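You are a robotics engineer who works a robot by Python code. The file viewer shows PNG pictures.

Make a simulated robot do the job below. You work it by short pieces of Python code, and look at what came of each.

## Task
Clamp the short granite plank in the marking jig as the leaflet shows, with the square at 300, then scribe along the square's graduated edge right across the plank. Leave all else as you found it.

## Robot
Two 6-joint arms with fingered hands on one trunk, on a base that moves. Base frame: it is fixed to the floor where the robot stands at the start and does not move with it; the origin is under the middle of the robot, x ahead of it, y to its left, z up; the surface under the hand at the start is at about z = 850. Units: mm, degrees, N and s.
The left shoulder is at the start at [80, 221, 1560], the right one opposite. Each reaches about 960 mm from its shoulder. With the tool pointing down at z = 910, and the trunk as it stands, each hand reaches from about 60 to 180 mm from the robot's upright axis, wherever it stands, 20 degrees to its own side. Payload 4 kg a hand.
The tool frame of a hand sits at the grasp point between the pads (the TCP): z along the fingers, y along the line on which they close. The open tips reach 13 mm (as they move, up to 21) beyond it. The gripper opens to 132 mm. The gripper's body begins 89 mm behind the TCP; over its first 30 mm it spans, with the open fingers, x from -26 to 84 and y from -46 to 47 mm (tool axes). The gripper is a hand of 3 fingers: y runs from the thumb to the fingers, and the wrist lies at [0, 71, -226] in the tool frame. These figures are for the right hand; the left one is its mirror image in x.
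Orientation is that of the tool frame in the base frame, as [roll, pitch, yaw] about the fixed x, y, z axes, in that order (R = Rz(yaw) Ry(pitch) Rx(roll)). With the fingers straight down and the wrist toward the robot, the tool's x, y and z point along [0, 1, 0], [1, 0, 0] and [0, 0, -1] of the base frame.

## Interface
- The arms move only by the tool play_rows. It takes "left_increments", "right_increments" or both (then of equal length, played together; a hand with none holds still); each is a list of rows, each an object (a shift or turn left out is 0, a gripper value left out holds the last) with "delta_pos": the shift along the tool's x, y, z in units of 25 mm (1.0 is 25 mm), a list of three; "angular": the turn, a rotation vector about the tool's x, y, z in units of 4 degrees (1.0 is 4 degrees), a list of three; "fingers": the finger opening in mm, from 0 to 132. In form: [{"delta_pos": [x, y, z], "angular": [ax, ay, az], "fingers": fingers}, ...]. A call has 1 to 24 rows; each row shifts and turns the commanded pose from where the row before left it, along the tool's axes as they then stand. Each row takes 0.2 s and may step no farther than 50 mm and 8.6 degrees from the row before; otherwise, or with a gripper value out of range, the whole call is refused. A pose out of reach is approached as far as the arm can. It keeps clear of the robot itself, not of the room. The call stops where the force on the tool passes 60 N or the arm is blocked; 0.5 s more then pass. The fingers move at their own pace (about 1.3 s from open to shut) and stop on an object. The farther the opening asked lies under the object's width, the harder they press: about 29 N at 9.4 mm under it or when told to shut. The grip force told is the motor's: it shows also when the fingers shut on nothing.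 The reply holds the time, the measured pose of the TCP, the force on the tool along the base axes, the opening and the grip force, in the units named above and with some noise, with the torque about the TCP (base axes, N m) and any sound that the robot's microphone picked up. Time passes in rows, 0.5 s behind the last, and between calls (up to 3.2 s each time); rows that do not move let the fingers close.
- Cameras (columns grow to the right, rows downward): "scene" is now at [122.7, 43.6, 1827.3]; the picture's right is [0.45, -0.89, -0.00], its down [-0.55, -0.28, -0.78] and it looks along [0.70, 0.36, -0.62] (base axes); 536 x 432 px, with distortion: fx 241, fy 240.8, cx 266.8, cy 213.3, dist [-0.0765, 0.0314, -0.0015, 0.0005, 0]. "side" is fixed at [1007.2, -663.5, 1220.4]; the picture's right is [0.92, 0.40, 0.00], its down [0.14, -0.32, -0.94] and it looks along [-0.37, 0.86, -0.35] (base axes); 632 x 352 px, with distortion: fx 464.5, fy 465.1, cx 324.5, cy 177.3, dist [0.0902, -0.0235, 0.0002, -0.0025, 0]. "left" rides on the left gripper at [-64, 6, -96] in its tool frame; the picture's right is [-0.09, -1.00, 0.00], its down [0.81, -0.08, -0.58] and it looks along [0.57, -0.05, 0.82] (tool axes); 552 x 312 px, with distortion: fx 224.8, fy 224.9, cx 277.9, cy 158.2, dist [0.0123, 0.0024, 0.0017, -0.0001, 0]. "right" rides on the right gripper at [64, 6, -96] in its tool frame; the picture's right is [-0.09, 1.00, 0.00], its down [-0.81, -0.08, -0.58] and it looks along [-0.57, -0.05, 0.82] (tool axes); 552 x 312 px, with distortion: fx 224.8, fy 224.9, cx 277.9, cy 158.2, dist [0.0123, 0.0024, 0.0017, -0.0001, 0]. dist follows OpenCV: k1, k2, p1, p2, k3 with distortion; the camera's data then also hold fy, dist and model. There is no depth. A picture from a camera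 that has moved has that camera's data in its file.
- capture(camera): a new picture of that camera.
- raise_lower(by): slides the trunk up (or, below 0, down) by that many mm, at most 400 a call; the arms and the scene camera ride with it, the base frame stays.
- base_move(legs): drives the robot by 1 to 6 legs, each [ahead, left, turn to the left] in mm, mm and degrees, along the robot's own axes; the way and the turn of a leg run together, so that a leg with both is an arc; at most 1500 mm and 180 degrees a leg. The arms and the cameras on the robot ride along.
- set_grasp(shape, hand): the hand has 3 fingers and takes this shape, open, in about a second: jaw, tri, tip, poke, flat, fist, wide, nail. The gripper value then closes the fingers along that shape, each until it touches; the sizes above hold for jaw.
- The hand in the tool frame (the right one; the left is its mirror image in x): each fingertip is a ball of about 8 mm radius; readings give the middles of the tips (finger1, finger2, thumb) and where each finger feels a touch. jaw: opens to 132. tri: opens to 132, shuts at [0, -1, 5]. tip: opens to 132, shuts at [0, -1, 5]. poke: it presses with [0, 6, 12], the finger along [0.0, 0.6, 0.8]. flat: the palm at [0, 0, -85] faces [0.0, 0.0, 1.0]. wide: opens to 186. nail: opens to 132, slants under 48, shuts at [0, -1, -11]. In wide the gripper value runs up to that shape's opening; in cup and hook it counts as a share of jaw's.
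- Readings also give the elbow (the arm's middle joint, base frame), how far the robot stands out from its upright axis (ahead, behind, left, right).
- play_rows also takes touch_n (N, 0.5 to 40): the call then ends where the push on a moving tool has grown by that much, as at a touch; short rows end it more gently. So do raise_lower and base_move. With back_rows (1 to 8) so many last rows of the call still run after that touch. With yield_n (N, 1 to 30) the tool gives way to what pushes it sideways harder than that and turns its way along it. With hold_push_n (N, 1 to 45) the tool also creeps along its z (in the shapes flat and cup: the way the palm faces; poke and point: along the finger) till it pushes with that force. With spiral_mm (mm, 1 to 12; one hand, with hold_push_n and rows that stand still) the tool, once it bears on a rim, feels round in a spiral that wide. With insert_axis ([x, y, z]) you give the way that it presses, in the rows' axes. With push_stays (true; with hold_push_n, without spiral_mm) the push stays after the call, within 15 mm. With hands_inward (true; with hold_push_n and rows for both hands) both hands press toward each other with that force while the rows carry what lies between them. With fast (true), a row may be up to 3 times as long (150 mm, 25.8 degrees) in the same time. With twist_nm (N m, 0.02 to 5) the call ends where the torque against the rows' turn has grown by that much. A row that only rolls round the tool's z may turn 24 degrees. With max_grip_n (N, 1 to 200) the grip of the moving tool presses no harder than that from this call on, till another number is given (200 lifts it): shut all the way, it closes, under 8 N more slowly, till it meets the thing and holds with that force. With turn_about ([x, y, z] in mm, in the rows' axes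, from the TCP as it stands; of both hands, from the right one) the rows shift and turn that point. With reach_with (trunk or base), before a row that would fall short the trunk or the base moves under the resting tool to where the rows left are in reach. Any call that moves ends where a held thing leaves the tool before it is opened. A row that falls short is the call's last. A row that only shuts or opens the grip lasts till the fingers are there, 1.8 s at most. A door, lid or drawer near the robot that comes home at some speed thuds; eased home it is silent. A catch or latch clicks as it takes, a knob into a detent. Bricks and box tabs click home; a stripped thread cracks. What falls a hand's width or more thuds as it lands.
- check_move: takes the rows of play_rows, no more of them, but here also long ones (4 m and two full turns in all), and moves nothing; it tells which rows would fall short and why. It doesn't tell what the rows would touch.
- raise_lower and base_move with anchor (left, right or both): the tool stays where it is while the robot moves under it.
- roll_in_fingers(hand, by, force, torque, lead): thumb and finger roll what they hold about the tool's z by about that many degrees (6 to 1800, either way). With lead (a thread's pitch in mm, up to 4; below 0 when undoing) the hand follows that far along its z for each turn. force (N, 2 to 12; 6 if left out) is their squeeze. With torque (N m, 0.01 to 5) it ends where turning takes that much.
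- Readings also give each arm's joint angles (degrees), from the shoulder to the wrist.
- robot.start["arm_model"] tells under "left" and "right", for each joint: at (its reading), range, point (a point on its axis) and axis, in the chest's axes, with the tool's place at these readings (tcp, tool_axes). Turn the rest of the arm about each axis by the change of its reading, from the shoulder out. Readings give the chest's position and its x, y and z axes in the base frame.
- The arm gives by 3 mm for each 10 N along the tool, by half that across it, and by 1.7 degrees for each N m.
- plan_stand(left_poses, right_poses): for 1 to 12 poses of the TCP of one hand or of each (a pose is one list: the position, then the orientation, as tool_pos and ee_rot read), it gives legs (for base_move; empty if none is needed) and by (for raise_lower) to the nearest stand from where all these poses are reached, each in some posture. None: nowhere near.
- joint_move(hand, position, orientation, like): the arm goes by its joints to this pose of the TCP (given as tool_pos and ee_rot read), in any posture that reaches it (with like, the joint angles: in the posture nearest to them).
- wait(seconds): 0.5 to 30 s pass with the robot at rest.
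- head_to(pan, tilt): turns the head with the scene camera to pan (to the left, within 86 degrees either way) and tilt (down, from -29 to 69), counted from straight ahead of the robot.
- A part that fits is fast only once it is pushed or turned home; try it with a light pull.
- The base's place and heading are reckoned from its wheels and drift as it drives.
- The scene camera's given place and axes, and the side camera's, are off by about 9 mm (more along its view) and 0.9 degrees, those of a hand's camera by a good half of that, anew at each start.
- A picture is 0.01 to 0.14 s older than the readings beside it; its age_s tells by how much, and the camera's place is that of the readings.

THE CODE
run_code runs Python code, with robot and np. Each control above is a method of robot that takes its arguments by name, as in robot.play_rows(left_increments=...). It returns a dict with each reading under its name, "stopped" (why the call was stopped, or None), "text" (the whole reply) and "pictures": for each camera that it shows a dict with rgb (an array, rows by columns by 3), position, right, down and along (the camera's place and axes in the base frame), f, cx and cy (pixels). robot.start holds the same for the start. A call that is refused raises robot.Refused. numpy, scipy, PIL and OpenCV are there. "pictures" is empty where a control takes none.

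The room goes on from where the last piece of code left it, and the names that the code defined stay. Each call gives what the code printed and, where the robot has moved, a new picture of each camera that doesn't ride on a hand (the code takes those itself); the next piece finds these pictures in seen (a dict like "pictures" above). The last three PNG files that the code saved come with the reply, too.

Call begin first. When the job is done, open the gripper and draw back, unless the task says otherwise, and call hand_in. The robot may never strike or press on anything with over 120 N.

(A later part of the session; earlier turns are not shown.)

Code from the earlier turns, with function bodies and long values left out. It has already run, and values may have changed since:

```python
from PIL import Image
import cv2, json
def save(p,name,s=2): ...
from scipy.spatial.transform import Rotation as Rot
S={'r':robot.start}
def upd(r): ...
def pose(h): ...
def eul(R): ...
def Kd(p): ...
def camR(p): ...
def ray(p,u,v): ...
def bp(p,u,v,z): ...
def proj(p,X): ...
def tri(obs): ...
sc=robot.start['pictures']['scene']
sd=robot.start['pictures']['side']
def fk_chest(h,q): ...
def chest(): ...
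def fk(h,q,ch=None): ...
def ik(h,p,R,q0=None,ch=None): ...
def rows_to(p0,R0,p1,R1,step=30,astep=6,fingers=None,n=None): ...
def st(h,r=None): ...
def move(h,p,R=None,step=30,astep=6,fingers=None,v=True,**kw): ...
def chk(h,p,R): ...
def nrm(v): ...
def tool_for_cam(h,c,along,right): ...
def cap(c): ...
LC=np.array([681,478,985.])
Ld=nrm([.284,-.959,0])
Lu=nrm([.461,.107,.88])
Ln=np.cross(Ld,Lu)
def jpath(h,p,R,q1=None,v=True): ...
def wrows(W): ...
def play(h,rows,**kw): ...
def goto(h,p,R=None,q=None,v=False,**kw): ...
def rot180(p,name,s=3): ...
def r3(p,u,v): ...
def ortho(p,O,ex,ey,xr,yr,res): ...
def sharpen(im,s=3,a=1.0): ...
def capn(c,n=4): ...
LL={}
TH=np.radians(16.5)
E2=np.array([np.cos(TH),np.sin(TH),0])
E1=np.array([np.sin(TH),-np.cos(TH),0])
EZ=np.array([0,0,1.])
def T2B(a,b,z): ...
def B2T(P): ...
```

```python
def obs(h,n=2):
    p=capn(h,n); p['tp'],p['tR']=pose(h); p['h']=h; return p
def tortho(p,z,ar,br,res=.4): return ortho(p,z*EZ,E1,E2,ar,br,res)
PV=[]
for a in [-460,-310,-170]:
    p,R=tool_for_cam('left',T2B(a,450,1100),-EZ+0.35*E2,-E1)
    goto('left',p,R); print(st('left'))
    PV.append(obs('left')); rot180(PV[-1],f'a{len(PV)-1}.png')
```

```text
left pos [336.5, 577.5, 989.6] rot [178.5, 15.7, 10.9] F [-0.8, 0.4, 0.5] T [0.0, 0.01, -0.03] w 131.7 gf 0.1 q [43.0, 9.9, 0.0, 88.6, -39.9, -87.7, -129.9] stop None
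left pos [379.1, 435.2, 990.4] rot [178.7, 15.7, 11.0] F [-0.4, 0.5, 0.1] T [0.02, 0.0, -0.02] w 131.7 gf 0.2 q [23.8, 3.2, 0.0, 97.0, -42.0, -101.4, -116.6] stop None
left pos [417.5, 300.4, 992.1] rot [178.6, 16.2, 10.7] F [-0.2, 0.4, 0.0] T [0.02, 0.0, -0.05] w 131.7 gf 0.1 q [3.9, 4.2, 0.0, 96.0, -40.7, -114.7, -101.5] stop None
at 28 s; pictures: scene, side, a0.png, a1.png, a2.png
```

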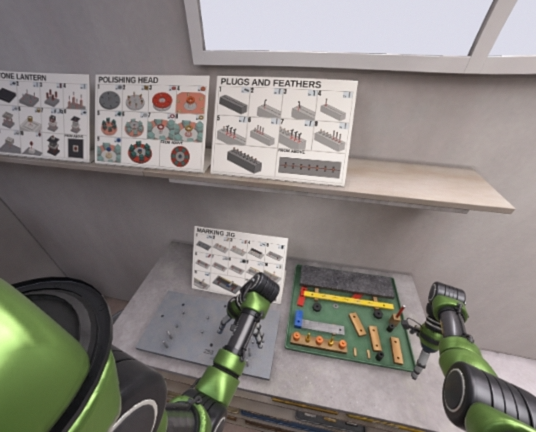

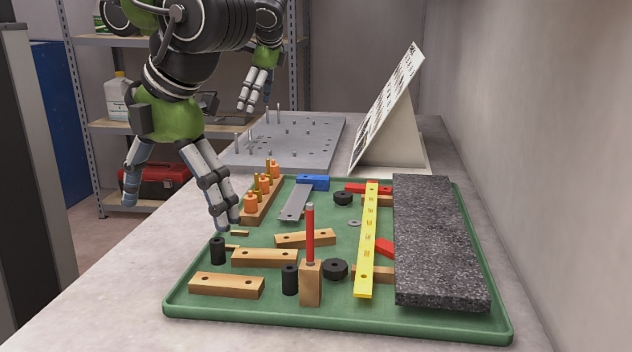

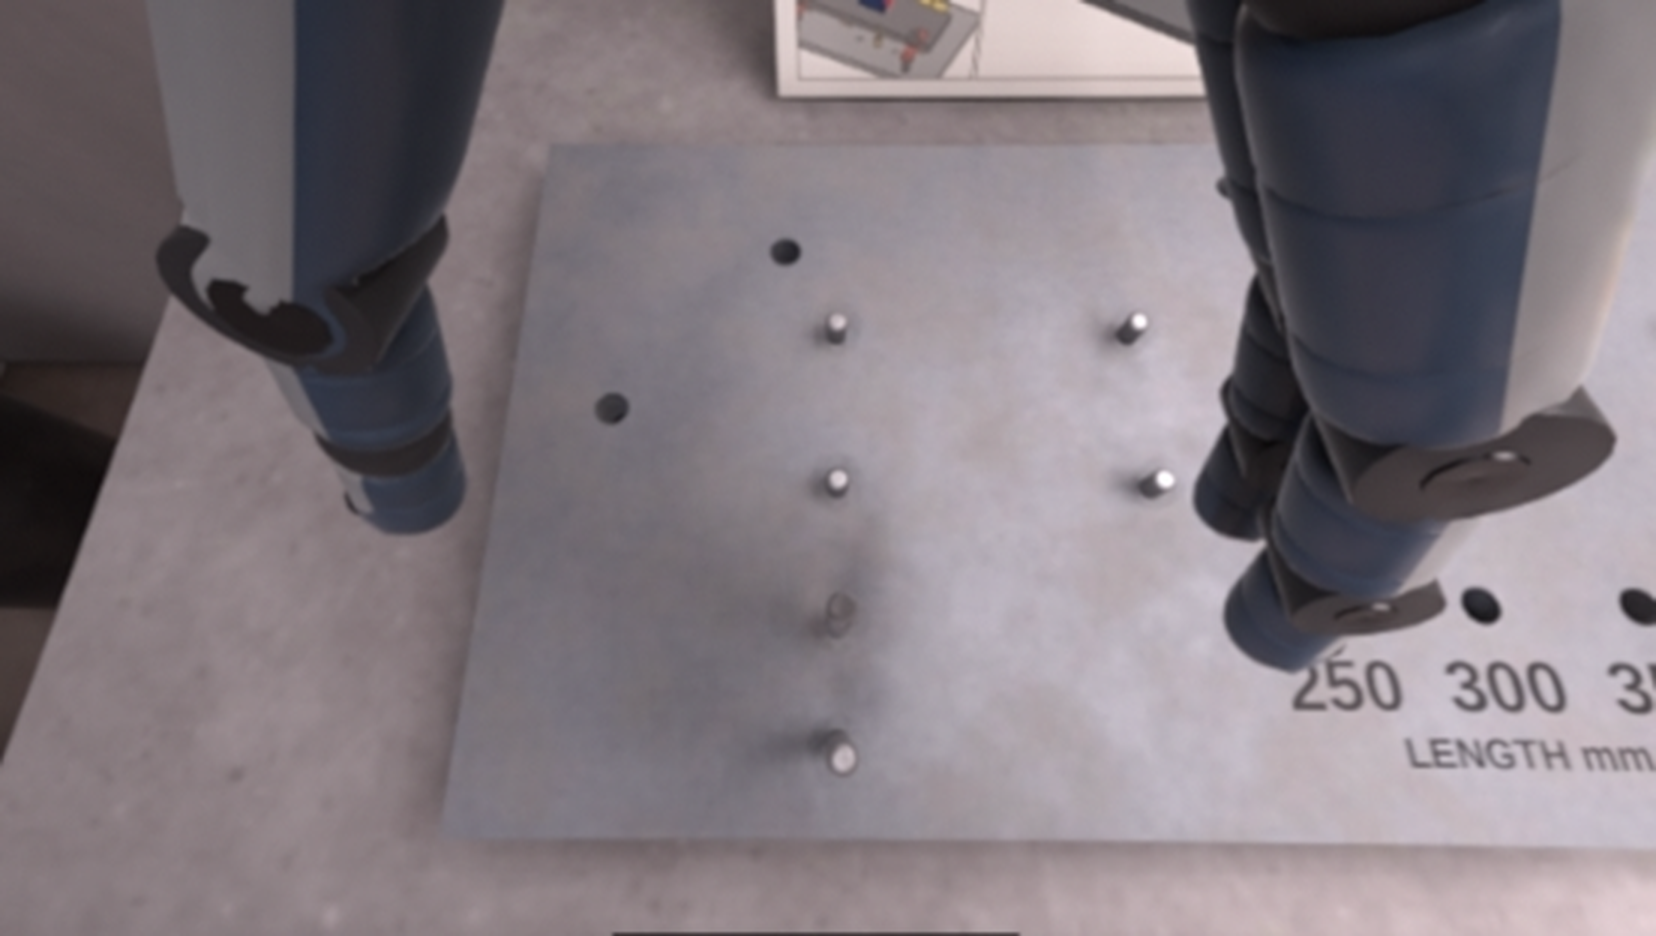

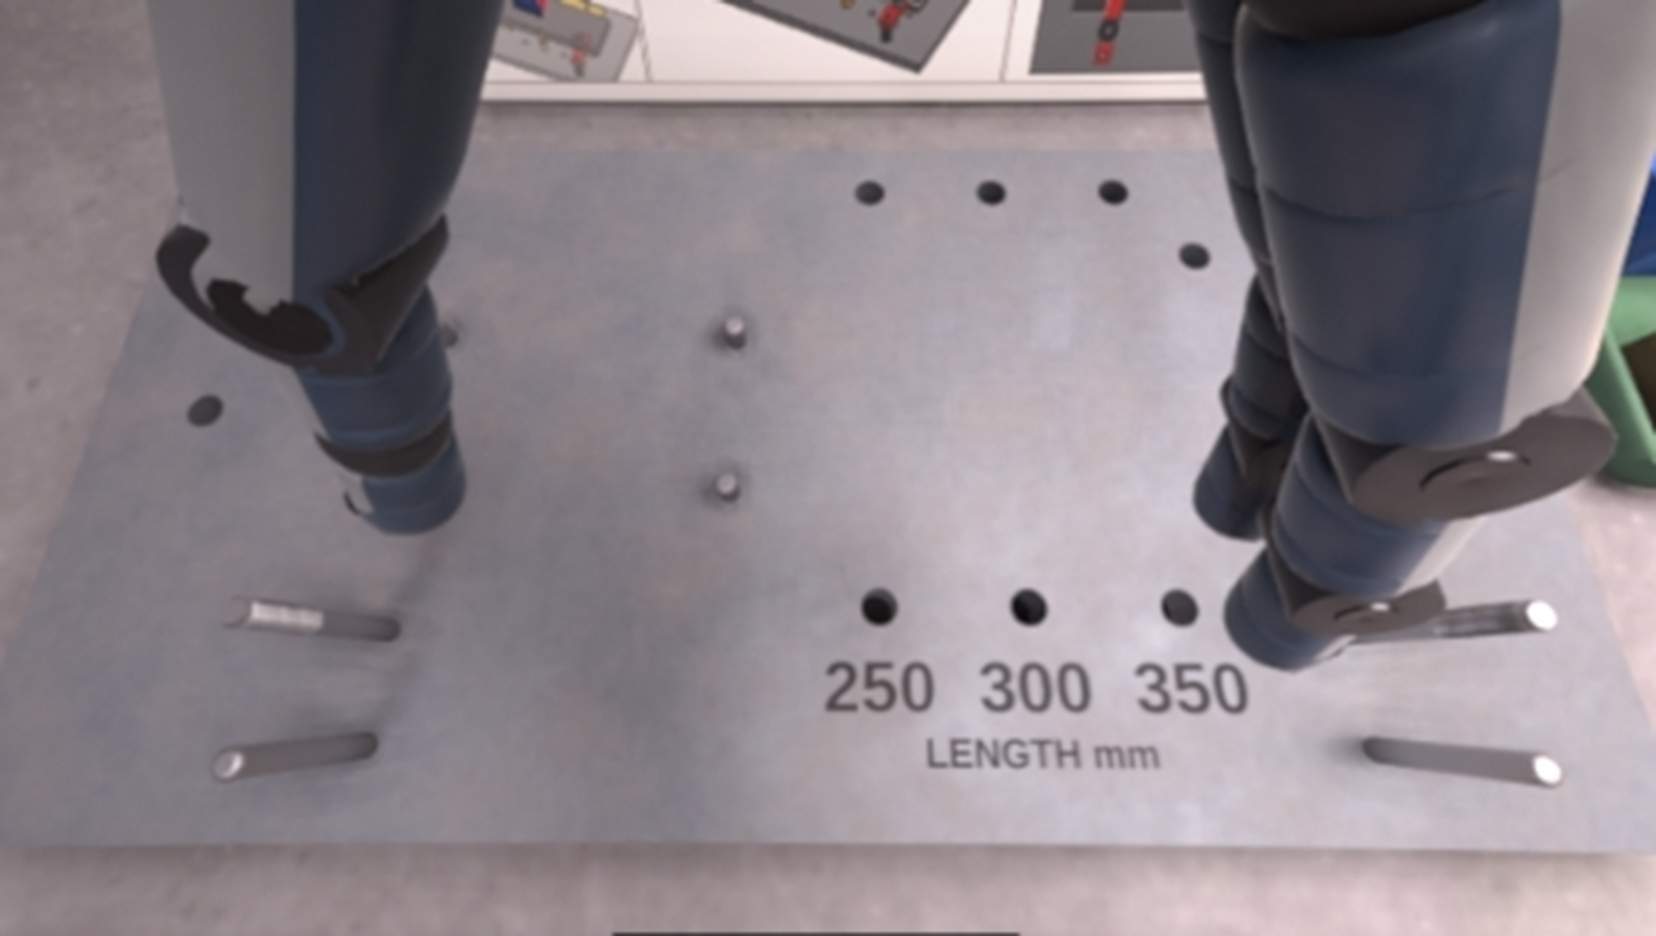

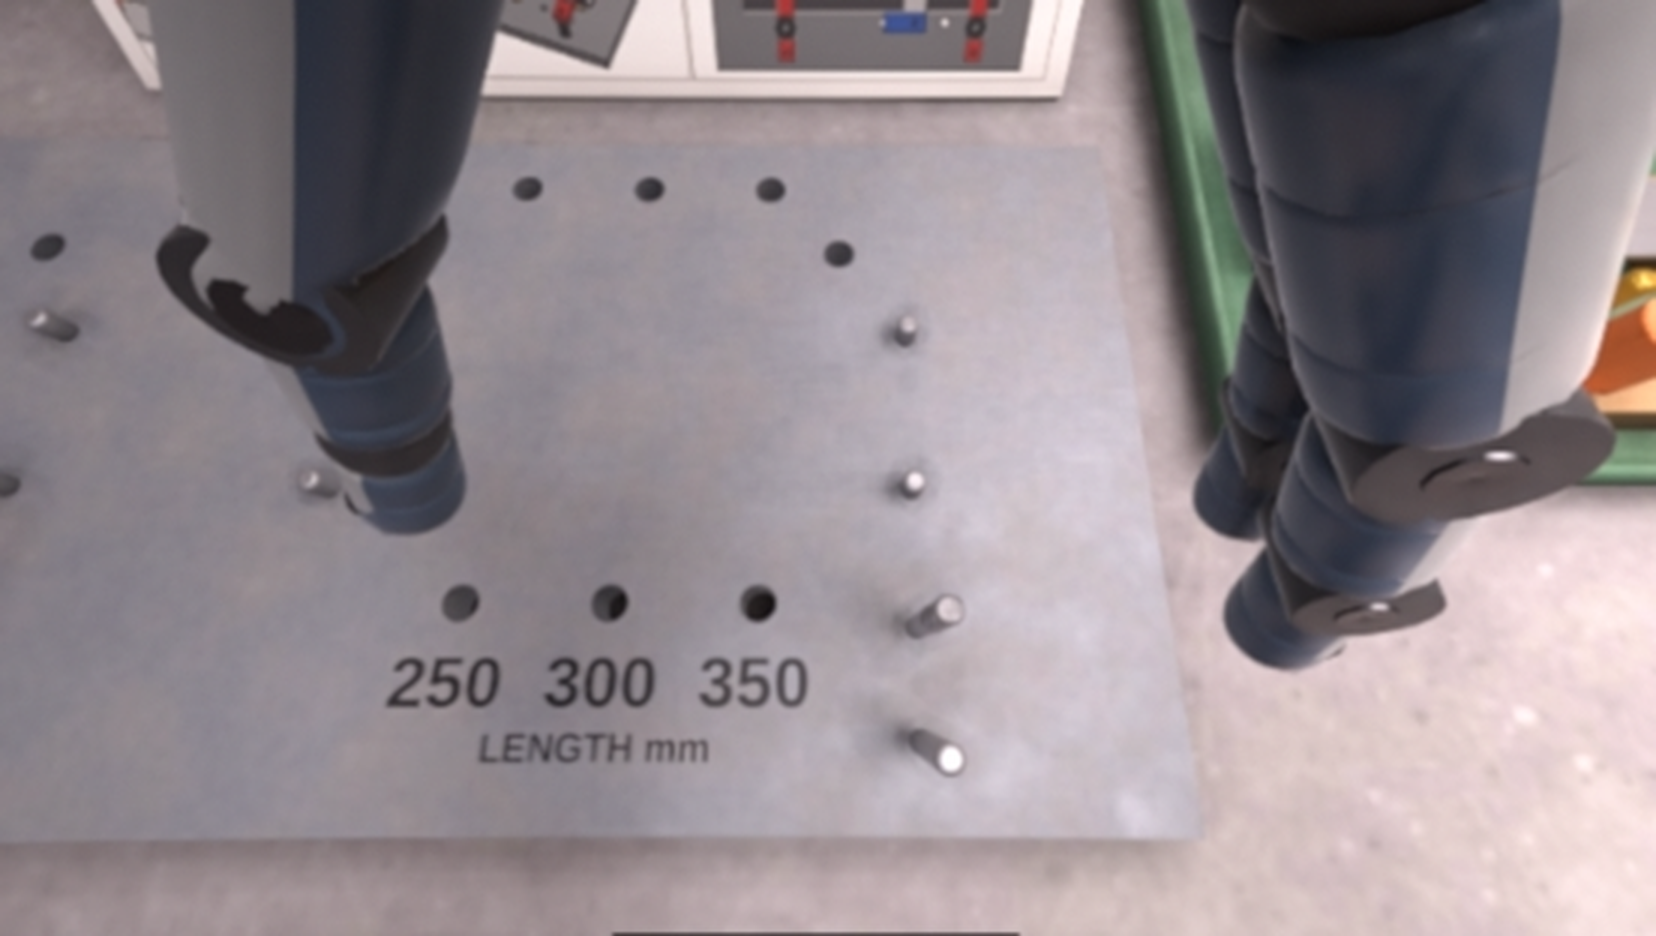

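```python
F={'hL':{0:(612,408),1:(205,410)},'hBL':{0:(786,251),2:(48,246)},'hBR':{1:(1194,256),2:(838,254)},
'b250':{1:(869,192),2:(527,189)},'b300':{1:(991,192),2:(649,189)},'b350':{1:(1113,192),2:(770,190)},
'f250':{1:(879,607),2:(460,603)},'f300':{0:(1481,605),1:(1029,607),2:(610,603)},'f350':{1:(1180,607),2:(758,603)},
'p1b':{0:(836,321),2:(38,320)},'p2b':{0:(1137,321),1:(734,326)},'p2f':{0:(1163,479),1:(726,483),2:(311,481)},
'sL':{0:(840,606),1:(236,612)},'qL':{0:(843,757),1:(228,764)},'sR':{1:(1541,615),2:(948,609)},'qR':{1:(1547,770),2:(950,759)},
'cFR':{2:(1205,837)},'cBR':{2:(1099,148)},'cBL':{0:(549,144)},'cFL':{0:(441,836)},'p1f':{0:(837,480)},'p3b':{2:(906,324)},'p3f':{2:(914,481)}}
for k,o in F.items():
    if len(o)>1:
        X,e=tri([r3(PV[i],*uv) for i,uv in o.items()]); print(k,B2T(X),np.round(e,1))
    else:
        for i,uv in o.items(): print(k,'z',B2T(bp(*r3(PV[i],*uv),866 if k[0]=='c' else 878)))
for a,b in [(130,600),(330,600),(130,750),(330,750)]:
  for rt in [E2,E1,-E1,-E2]:
    p,R=tool_for_cam('right',T2B(a,b,1130),-EZ+0.25*E2,rt)
    print(a,b,B2T(rt),B2T(p),ik('right',p,R))
```

```text
hL [-533.9  549.4  874.3] [0.1 0.1]
hBL [-471.9  617.   873.5] [0. 0.]
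hBR [-161.9  617.   870.6] [0.3 0.3]
b250 [-290.8  648.1  871.9] [0.2 0.2]
b300 [-240.3  648.2  871.7] [0.1 0.1]
b350 [-189.9  647.9  871.4] [0.2 0.2]
f250 [-291.5  479.   869.1] [0.2 0.2]
f300 [-240.9  479.   869.5] [0.4 0.4 0.4]
f350 [-190.5  478.8  868.4] [0.2 0.2]
p1b [-452.6  579.4  882.6] [0.5 0.5]
p2b [-342.9  579.6  882.1] [0.1 0.1]
p2f [-343.   519.2  880.9] [0.5 0.3 0.7]
sL [-453.6  471.1  931.7] [0.3 0.3]
qL [-453.   436.5  922.3] [0.4 0.4]
sR [-137.3  469.6  930.6] [0.1 0.1]
qR [-136.9  434.4  918.8] [0.1 0.1]
cFR z [-50.6 407.7 866. ]
cBR z [-47.5 674.2 866. ]
cBL z [-576.1  677.4  866. ]
cFL z [-574.3  410.8  866. ]
p1f z [-452.7  520.6  878. ]
p3b z [-136.8  580.9  878. ]
p3f z [-136.6  519.2  878. ]
130 600 [-0.  1.  0.] [ 127.2  627.7 1017.9] (array([-14.9,  55.9,   0. ,  12.1,  22.5, -97.8, -25.9]), 2.0393591579710626)
130 600 [ 1. -0.  0.] [ 129.7  630.7 1018.6] (array([-20.7,  11. ,   0. ,  80.6,  47. , -55.3,  55.4]), 1.8408102902902124e-13)
130 600 [-1.  0. -0.] [ 130.3  625.3 1017.3] (array([-30.6,  58.9,   0. ,  12.1, -34.5, -88.5, -81.6]), 39.56886508445105)
130 600 [ 0. -1. -0.] [ 132.8  628.3 1018. ] (array([-33.6,  21.3,   0. ,  74.6, -24.7, -49.3, 172. ]), 78.62452896600944)
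330 600 [-0.  1.  0.] [ 327.2  627.7 1017.9] (array([  2.3,  57. ,   0. ,  12.1,  13.3, -99.4, -39.8]), 22.945376747272952)
330 600 [ 1. -0.  0.] [ 329.7  630.7 1018.6] (array([  3.9,  15.8,   0. ,  74. ,  55.5, -73.5,  36.9]), 6.757481683118892e-13)
330 600 [-1.  0. -0.] [ 330.3  625.3 1017.3] (array([-14.2,  58.3,   0. ,  12.1, -40.7, -81. , -94.4]), 27.282054613904975)
330 600 [ 0. -1. -0.] [ 332.8  628.3 1018. ] (array([-16.6,  17.7,   0. ,  75.7, -27.1, -40.5, 172. ]), 24.662083227196117)
130 750 [-0.  1.  0.] [ 127.2  777.7 1017.9] (array([-16.5,  58.9,   0. ,  12.1,  22.4, -81.8, -20.1]), 94.19523724764954)
130 750 [ 1. -0.  0.] [ 129.7  780.7 1018.6] (array([-19.6,  45.2,   0. ,  24.8,  62.7, -43.5,  31.3]), 1.24267299115031e-13)
130 750 [-1.  0. -0.] [ 130.3  775.3 1017.3] (array([-27.8,  61.5,   0. ,  12.1, -36.5, -72.3, -78.1]), 128.9606196138119)
130 750 [ 0. -1. -0.] [ 132.8  778.3 1018. ] (array([-28.1,  45.3,   0. ,  34.7, -19.8, -27.5, 172. ]), 92.52994250785494)
330 750 [-0.  1.  0.] [ 327.2  777.7 1017.9] (array([ -2.1,  59.7,   0. ,  12.1,  15.2, -83.9, -31. ]), 110.54105689788278)
330 750 [ 1. -0.  0.] [ 329.7  780.7 1018.6] (array([ -1.5,  52. ,   0. ,  12.1,  66.1, -54.4,  14.9]), 12.14327571230545)
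330 750 [-1.  0. -0.] [ 330.3  775.3 1017.3] (array([-14.1,  61. ,   0. ,  12.1, -42. , -65.8, -88.7]), 118.96990750594995)
330 750 [ 0. -1. -0.] [ 332.8  778.3 1018. ] (array([-14.3,  45.3,   0. ,  31.9, -23.9, -21.7, 172. ]), 50.16882738311839)
at 28 s; pictures: none, as the robot has not moved
```

```python
for bw in [980,1010,1040]:
    o,w=ray(sc,1430/3,500/3); X=o+w*(bw-o@E2)/(w@E2); print(B2T(X), B2T(bp(sc,1543/3,626/3,X[2])), B2T(bp(sc,430/3,514/3,X[2])))
P,R=pose('right')
print(chk('right',P+[0,0,70],R))
p,R=tool_for_cam('right',T2B(330,600,1150),-EZ+0.25*E2,E1)
W=jpath('right',p,R)
for w in W[::2]: print(B2T(w[0]),B2T(w[0]+w[1]@[0,82,13]),B2T(w[0]+w[1]@[0,-82,13]))
print(B2T(tri([(sc,1212/3,918/3),(sd,310,204)])[0]))
```

```text
[ 575.4  980.  1454.7] [ 551.6  730.1 1454.7] [-533.7  738.5 1454.7]
[ 595.9 1010.  1441.5] [ 571.3  751.3 1441.5] [-552.3  760.  1441.5]
[ 616.5 1040.  1428.4] [ 591.   772.5 1428.4] [-570.9  781.5 1428.4]
right hand would fall short: row 1, 2, 3, 4, 5, 6, 7, 8 (row 1: joint 5 at its end (1 is at the shoulder); short by 8.0 mm and 0.0 degrees; no clear posture reaches the last pose from here; with reach_with the robot looks for a place from which the rows are in reach)
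right fingertips at the last pose, as now bent (base frame): [[703.0, -234.0, 1046.0], [703.0, -258.0, 1046.0], [554.0, -246.0, 1047.0]]
q1 [  3.9  15.5   0.   77.7  54.7 -75.5  39.8]
[ 631.4 -246.7  980. ] [-179.8    0.    90. ]
[ 652.8 -224.3  964.7] [171.7  -4.8  82.6]
[ 671.8 -202.8  959.6] [164.9 -11.2  74.8]
[ 687.  -183.3  964. ] [160.5 -19.1  66.7]
[ 697.4 -166.4  977. ] [158.9 -27.9  57.7]
[ 702.2 -152.4  997.3] [161.  -37.1  47. ]
[ 701.2 -141.4 1023.6] [168.1 -45.5  33.2]
[ 698.4 -137.  1038.6] [174.  -49.   24.6]
[415.9 535.3 980. ] [439.1 613.9 966.7] [392.6 456.7 967.3]
[400.5 562.2 964.7] [434.1 638.2 963.7] [366.5 490.6 940. ]
[385.3 586.5 959.6] [430.1 655.9 968.2] [339.8 525.5 926.4]
[370.9 606.6 964. ] [427.  666.1 978.3] [314.2 558.9 926.6]
[357.6 621.4 977. ] [424.1 668.7 992.4] [290.7 588.8 940.2]
[345.6 630.  997.3] [ 420.4  664.1 1008.8] [270.5 613.  966.2]
[ 334.7  632.1 1023.6] [ 415.   653.1 1026.5] [ 254.4  630.1 1002.8]
[417.4 697.4 997.5]
at 28 s; pictures: scene, side
```

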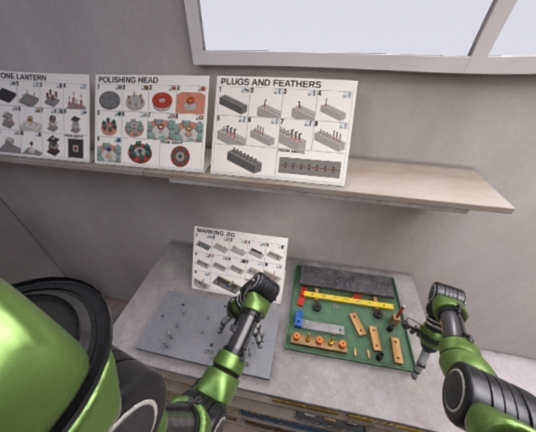

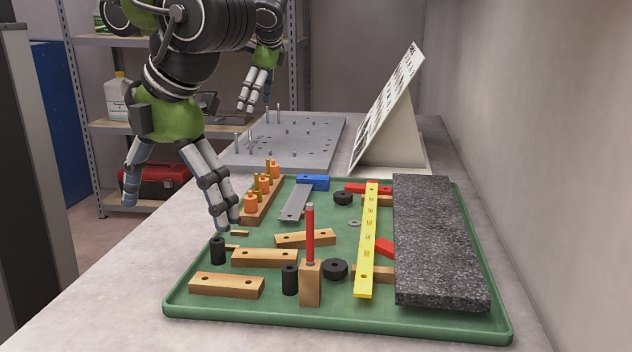

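```python
def showpath(W):
    for w in W[::max(1,len(W)//6)]+[W[-1]]: print(B2T(w[0]),B2T(w[0]+w[1]@[0,82,13]),B2T(w[0]+w[1]@[0,-82,13]))
P,R0=pose('right')
q=np.array(S['r']['right_joint angles']); q[3]+=35; q[1]-=15; q[5]=-105
p1,R1,_=fk('right',q); print(B2T(p1),eul(R1))
W=jpath('right',p1,R1,v=False); showpath(W)
```

```text
[ 438.   605.3 1026.5] [149.21099925925944, 1.3017545133833535, 90.0050238868618]
[415.9 535.3 980. ] [439.1 613.9 966.7] [392.6 456.7 967.3]
[421.7 553.4 981.7] [445.2 632.9 977.4] [399.1 476.4 960.2]
[426.9 569.7 987.3] [450.3 649.2 991.9] [405.3 495.3 957.3]
[431.4 583.9 996.7] [ 454.4  662.6 1010.2] [411.1 513.1 958.5]
[ 435.1  595.9 1009.8] [ 457.4  672.7 1032.1] [416.4 529.3 963.8]
[ 438.   605.3 1026.5] [ 459.2  679.5 1057.3] [421.  543.8 973.4]
[ 438.   605.3 1026.5] [ 459.2  679.5 1057.3] [421.  543.8 973.4]
at 28 s; pictures: none, as the robot has not moved
```

```python
def lincheck(h,p,R,n=8,q=None,p0=None,R0=None):
    if p0 is None: p0,R0=pose(h)
    rv=Rot.from_matrix(R0.T@R).as_rotvec(); q=np.array(S['r'][h+'_joint angles']) if q is None else q; out=[]
    for i in range(1,n+1):
        q,e=ik(h,p0+(np.array(p)-p0)*i/n,R0@Rot.from_rotvec(rv*i/n).as_matrix(),q); out.append((q,e))
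    return out
p,R=tool_for_cam('right',T2B(330,560,1170),-EZ+0.3*E2,E1)
print(B2T(p))
pm=T2B(380,540,1040)
for q,e in lincheck('right',pm,R): print(q,round(e,1))
```

```text
[ 329.7  595.9 1060.2]
[   4.9   44.3    0.    33.7    6.8 -115.     1.8] 8.5
[   7.3   37.1    0.    47.    16.  -115.     7.4] 15.5
[   9.5   29.     0.    62.    25.  -115.    14.4] 9.9
[  11.6   24.4    0.    70.1   33.  -113.9   20.2] 0.0
[  13.3   19.5    0.    76.6   40.3 -108.6   25. ] 0.0
[  14.5   14.6    0.    82.1   46.7 -101.9   28.9] 0.0
[ 15.2   9.7   0.   86.7  52.5 -93.9  31.6] 0.0
[ 15.1   5.    0.   90.4  57.9 -84.6  33.3] 0.0
at 28 s; pictures: none, as the robot has not moved
```

```python
pm=T2B(360,500,1070)
W=jpath('right',pm,R,v=False); showpath(W)
ok=all(min((w[0]+w[1]@[0,s,13])[2] for s in (82,-82))>925 and B2T(w[0]+w[1]@[0,82,13])[1]<650 for w in W)
print(ok)
TV=[]
if ok:
    play('right',wrows(W)); print(st('right'))
    for i,a in enumerate([350,150]):
        p,R=tool_for_cam('right',T2B(a,590,1170),-EZ+0.3*E2,E1)
        goto('right',p,R); print(st('right'))
        TV.append(obs('right')); save(TV[-1],f'a{i}.png',3)
```

```text
[415.9 535.3 980. ] [439.1 613.9 966.7] [392.6 456.7 967.3]
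[411.1 545.6 960. ] [446.6 620.6 958. ] [374.9 474.7 936.4]
[405.5 551.1 952.9] [453.2 618.8 959.4] [356.8 491.5 921.6]
[398.8 550.9 958.5] [457.8 608.2 970.1] [338.8 505.3 923.6]
[390.6 544.4 976.4] [459.2 589.4 989.1] [321.2 514.2 942.3]
[ 380.4  531.4 1005.9] [ 456.3  563.6 1015.5] [304.  516.6 977. ]
[ 367.5  512.  1046.2] [ 448.   532.3 1048.7] [ 286.9  511.3 1026.4]
[ 360.  500. 1070.] [ 441.6  515.1 1067.8] [ 278.3  505.4 1056.2]
False
at 28 s; pictures: none, as the robot has not moved
```

```python
play('right',wrows(W)); print(st('right'))
for i,a in enumerate([350,230,110]):
    p,R=tool_for_cam('right',T2B(a,600,1170),-EZ+0.3*E2,E1)
    goto('right',p,R); print(st('right'))
    TV.append(obs('right')); save(TV[-1],f'a{i}.png',3)
```

```text
right pos [581.1, -201.2, 1069.2] rot [173.4, -51.5, 25.1] F [0.7, 0.2, 1.2] T [0.01, 0.01, -0.04] w 131.7 gf 0.2 q [15.4, -2.2, 0.0, 103.8, 57.5, -88.1, 38.3] stop None
right pos [708.1, -155.4, 1062.4] rot [173.2, -51.8, 25.2] F [-0.1, 0.2, 0.0] T [0.03, -0.02, -0.04] w 131.7 gf 0.0 q [6.2, 15.4, 0.0, 80.7, 56.1, -77.4, 38.5] stop None
right pos [670.1, -40.1, 1064.0] rot [173.1, -51.4, 25.2] F [-0.7, 0.4, 0.4] T [-0.02, 0.0, 0.0] w 131.7 gf 0.0 q [-8.2, 10.1, 0.0, 88.2, 50.8, -67.2, 49.4] stop None
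right pos [647.0, 75.2, 1057.4] rot [173.9, -51.9, 24.4] F [-0.1, -0.7, -0.5] T [0.03, 0.02, 0.0] w 131.7 gf 0.1 q [-23.0, 11.1, 0.0, 85.8, 44.4, -55.1, 59.6] stop None
at 35 s; pictures: scene, side, a0.png, a1.png, a2.png
```

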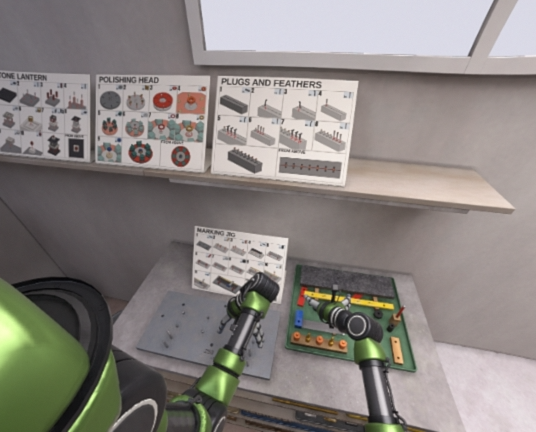

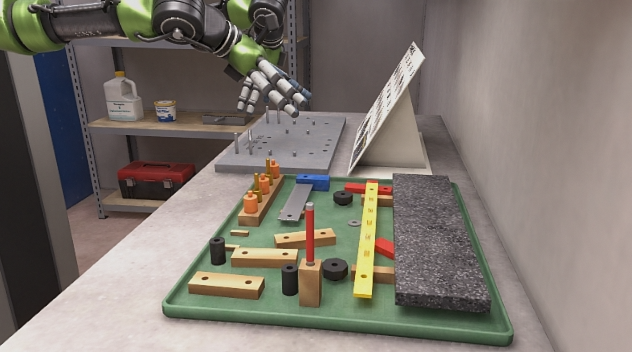

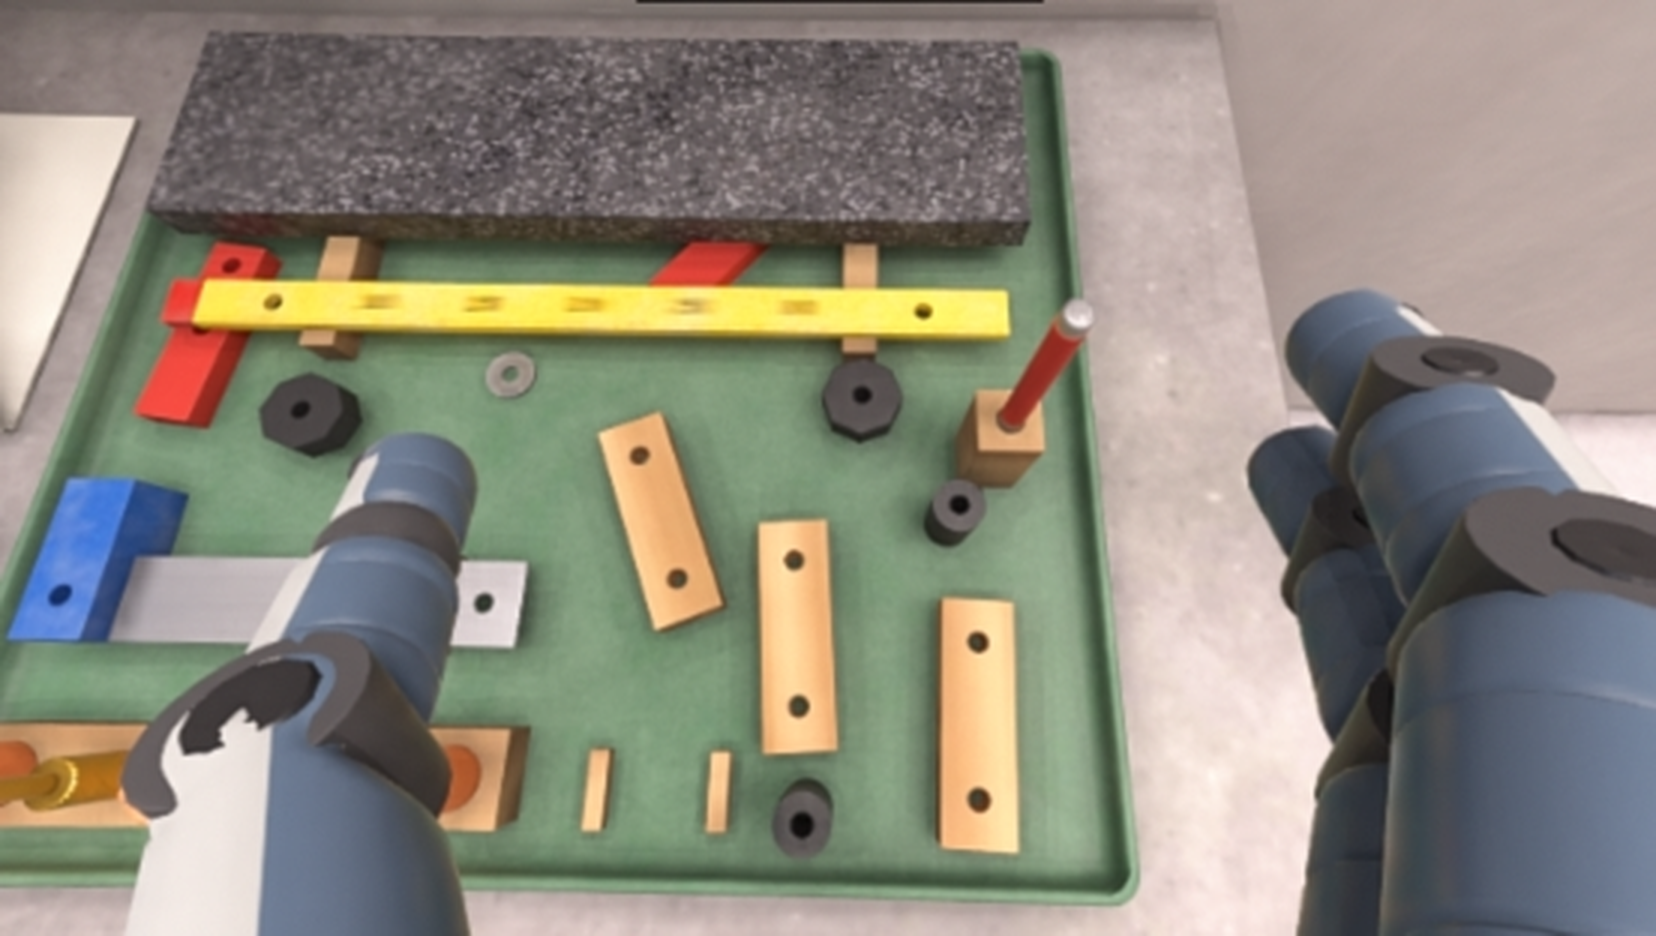

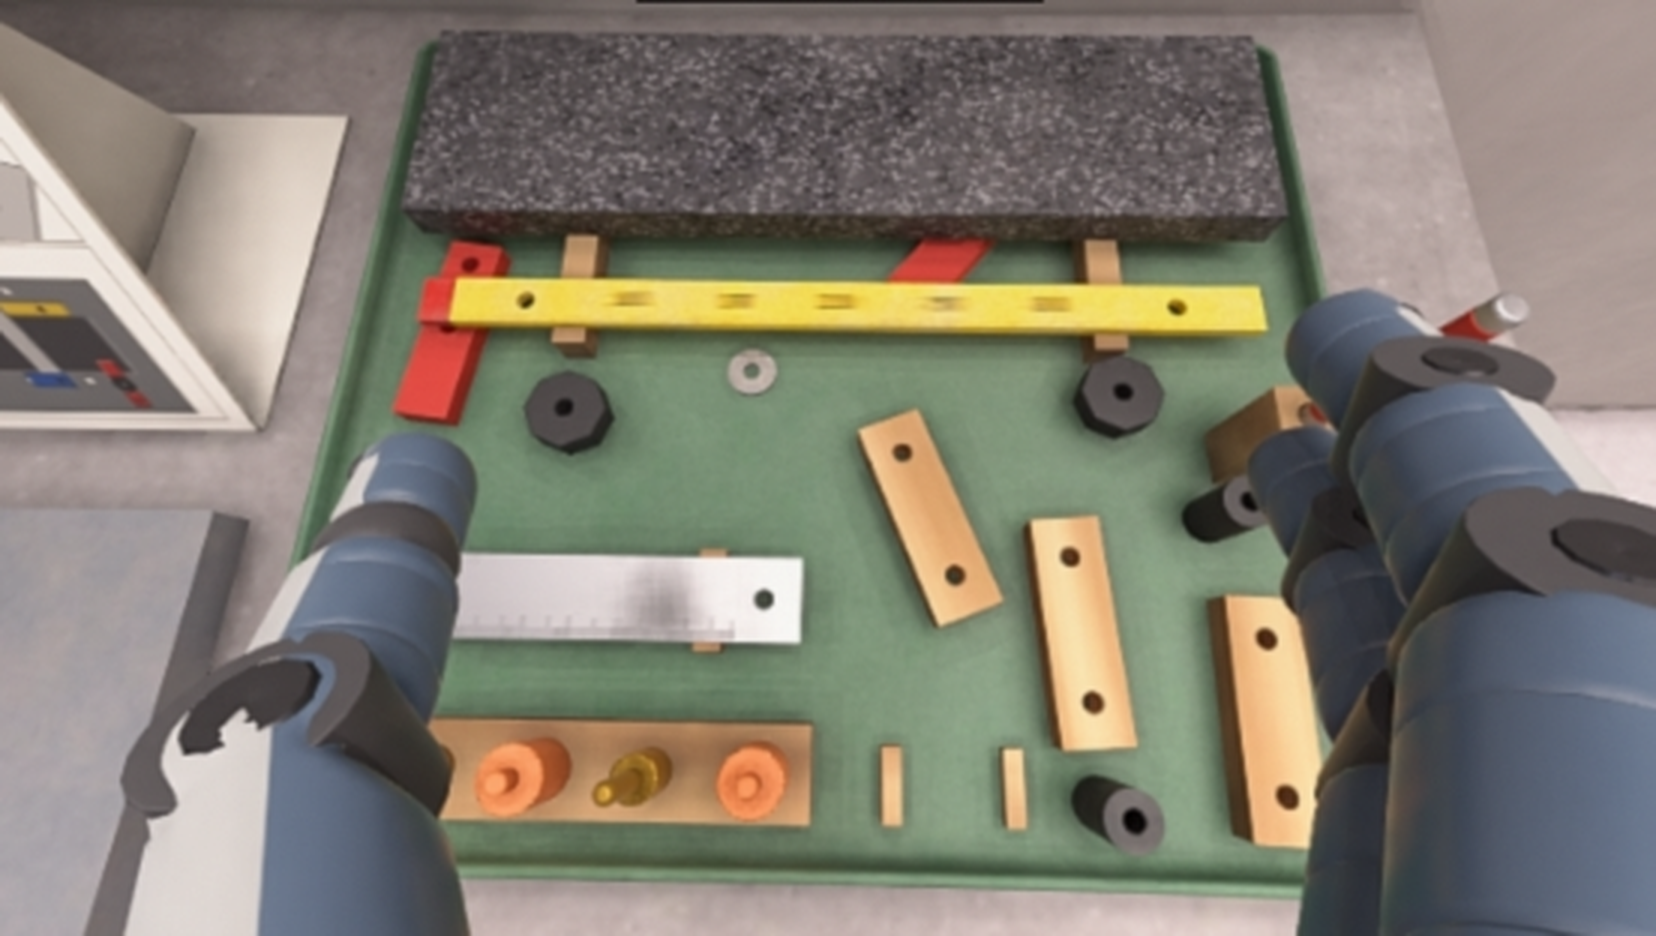

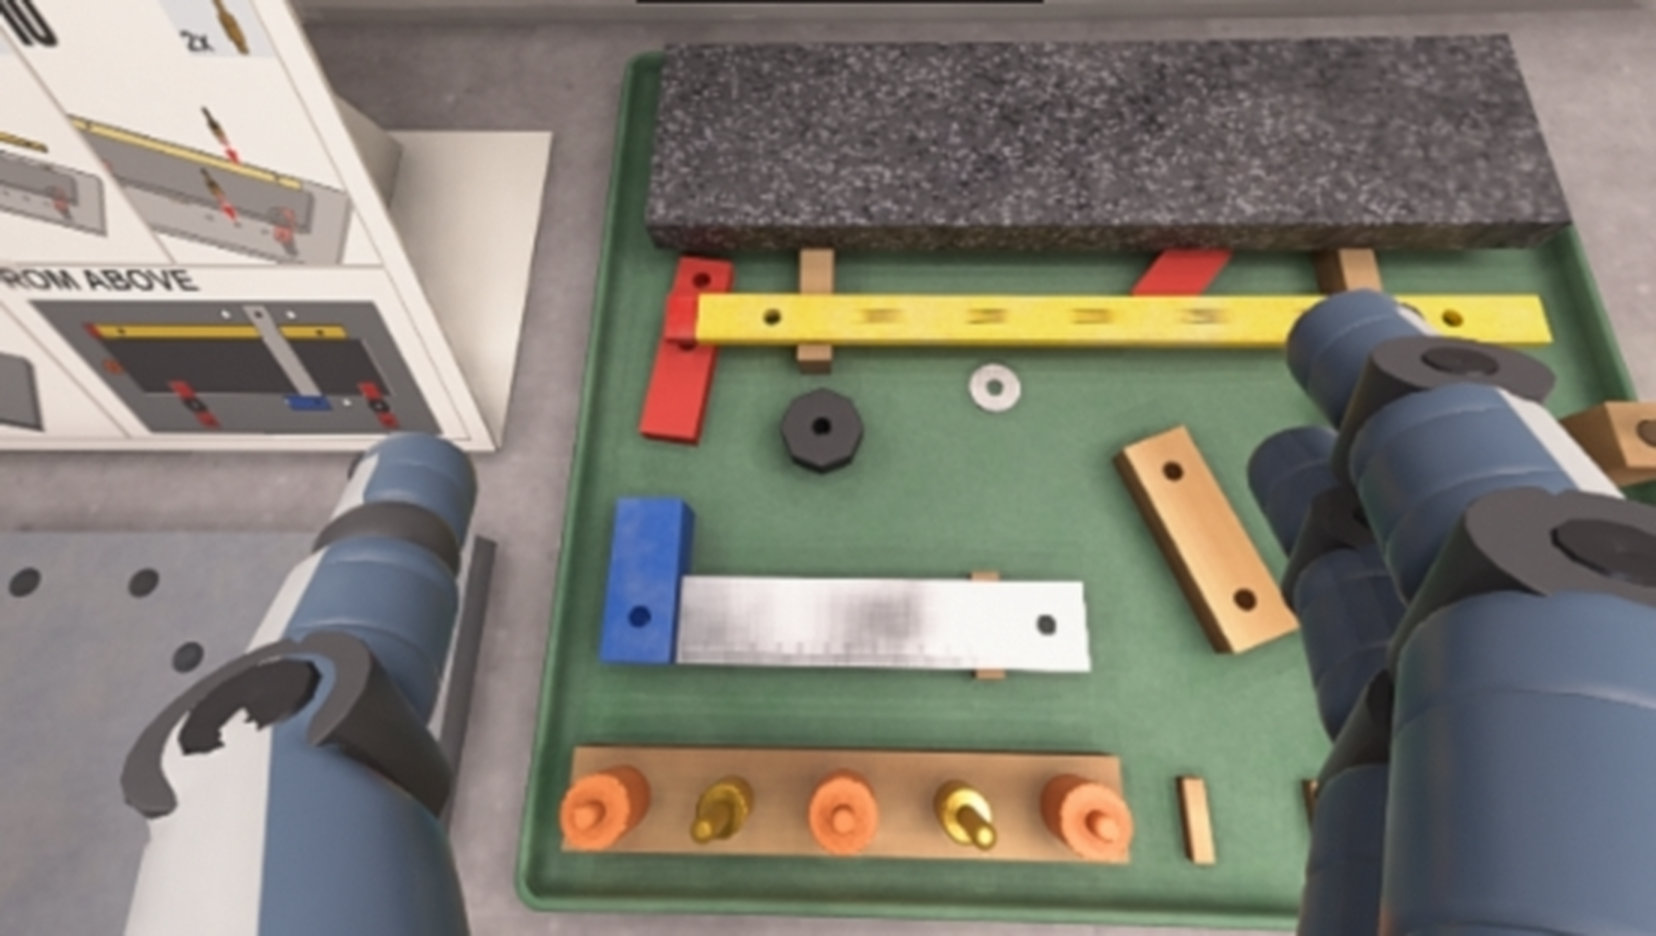

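```python
def u3(p,u,v): return (p,(u+.5)/3-.5,(v+.5)/3-.5)
G={'plFL':{0:(148,210),1:(404,209),2:(646,222)},'plFR':{0:(1030,221),1:(1286,216),2:(1572,222)},'plBL':{0:(210,32),1:(442,31),2:(665,45)},'plBR':{0:(1019,42),1:(1252,37),2:(1508,35)},
'plFRb':{0:(1022,245),1:(1266,241)},
'ruL':{0:(273,301),1:(526,300),2:(772,317)},'ruR':{0:(923,311),1:(1177,307),2:(1453,318)},
'st1h':{0:(231,265),1:(470,263),2:(702,280)},'k1':{0:(300,409),1:(563,407),2:(821,427)},'k2':{0:(862,395),1:(1123,392)},'w1':{0:(510,373),1:(751,371),2:(995,387)},
'B1b':{0:(639,455),1:(902,452),2:(1172,470)},'B1f':{0:(677,579),1:(954,575),2:(1245,599)},'B2b':{0:(794,559),1:(1070,556)},'B2f':{0:(798,706),1:(1093,703)},'B3b':{0:(978,642),1:(1266,638)},'B3f':{0:(979,799),1:(1287,796)},
'post1':{0:(801,824),1:(1134,820)},'post2':{0:(959,504),1:(1247,499)},'sqS':{0:(60,595),2:(639,616)},'sqB':{0:(484,602),1:(764,599),2:(1046,624)},
'o3':{1:(748,786),2:(1108,825)},'o2':{1:(496,783),2:(843,820)},'g2':{1:(601,796),2:(985,838)},'scr':{0:(1077,316),1:(1511,310)},'stickA':{0:(592,830),1:(891,826),2:(1203,863)},'slpL':{0:(318,345),1:(569,342),2:(813,362)}}
for k,o in G.items():
    X,e=tri([u3(TV[i],*uv) for i,uv in o.items()]); print(k,B2T(X),np.round(e,1))
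print(S['r']['text'])
```

```text
plFL [ 22.2 813.6 896.2] [0.2 0.5 0.7]
plFR [438.1 800.5 908.1] [0.2 0.1 0.3]
plBL [ 24.2 921.5 897.7] [0.1 0.3 0.2]
plBR [441.3 908.  907.4] [0.2 0.2 0.3]
plFRb [438.6 799.  892.2] [0.3 0.3]
ruL [ 81.7 770.5 885.2] [0.9 0.4 0.7]
ruR [389.5 761.9 893.7] [0.5 0.1 0.5]
st1h [ 44.8 798.5 873.3] [0.6 0.4 0.7]
k1 [104.8 716.  882.8] [1.2 0.5 1. ]
k2 [361.1 721.2 889.8] [0.7 0.7]
w1 [188.8 742.  867. ] [1.1 0.6 0.8]
B1b [260.4 694.8 881.4] [1.  0.4 0.6]
B1f [281.5 638.6 881.9] [1.3 0.5 0.9]
B2b [331.5 647.3 883.4] [1. 1.]
B2f [334.4 587.6 883.6] [1.3 1.3]
B3b [407.8 613.  885.7] [0.9 0.9]
B3f [404.9 554.2 884.8] [1.3 1.3]
post1 [337.3 548.6 903.2] [1.3 1.3]
post2 [399.8 667.3 903.1] [0.5 0.5]
sqS [ 30.5 632.3 885.8] [1. 1.]
sqB [199.3 629.  878.3] [1.6 0.5 1.1]
o3 [200.  560.7 921.9] [0.2 0.2]
o2 [113.5 561.8 919.6] [0.3 0.3]
g2 [156.2 560.5 940.2] [0.3 0.3]
scr [ 414.9  693.5 1007.1] [0.3 0.3]
stickA [252.5 539.9 871.5] [2.1 0.7 1.5]
slpL [101.  751.7 877.1] [0.9 0.5 1.4]
time_s: 35.4
left_tool_pos: [417.7, 302.1, 991.5]
left_ee_rot: [178.5, 16.2, 10.7]
left_force: [-0.1, 0.5, -0.3]
left_torque: [0.01, 0.01, 0.0]
left_grip_width: 131.7
left_grip_force: 0.1
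left_shape: jaw
left_fingertips: [[-12.5, 73.6, 4.8], [11.9, 73.7, 4.9], [0.2, -74.5, 3.8]]
left_joint angles: [4.0, 4.3, 0.0, 95.8, -40.7, -114.6, -101.6]
left_elbow: [145.1, 221.9, 1189.4]
right_tool_pos: [647.0, 75.2, 1057.4]
right_ee_rot: [173.9, -51.9, 24.4]
right_force: [-0.1, -0.7, -0.5]
right_torque: [0.03, 0.02, 0.0]
right_grip_width: 131.7
right_grip_force: 0.1
right_shape: jaw
right_fingertips: [[12.0, 74.0, 4.6], [-12.6, 74.1, 5.4], [-0.4, -74.9, 3.7]]
right_joint angles: [-23.0, 11.1, 0.0, 85.8, 44.4, -55.1, 59.6]
right_elbow: [180.8, -181.2, 1198.5]
right joints allow a turn about the tool's z of: [70.0, -280.0]
trunk travel left (down, up): [-812.0, 28.0]
robot x, y, heading: [-2.2, -3.6, -0.1]
stands out: [695.0, 290.0, 388.0, 313.0]
chest position: [2.6, 1.7, 1559.4]
chest axes: [[1.0, -0.0001, -0.002], [0.0001, 1.0, -0.0008], [0.002, 0.0008, 1.0]]
head pan, tilt: [27.0, 38.1]
at 35 s; pictures: none, as the robot has not moved
```

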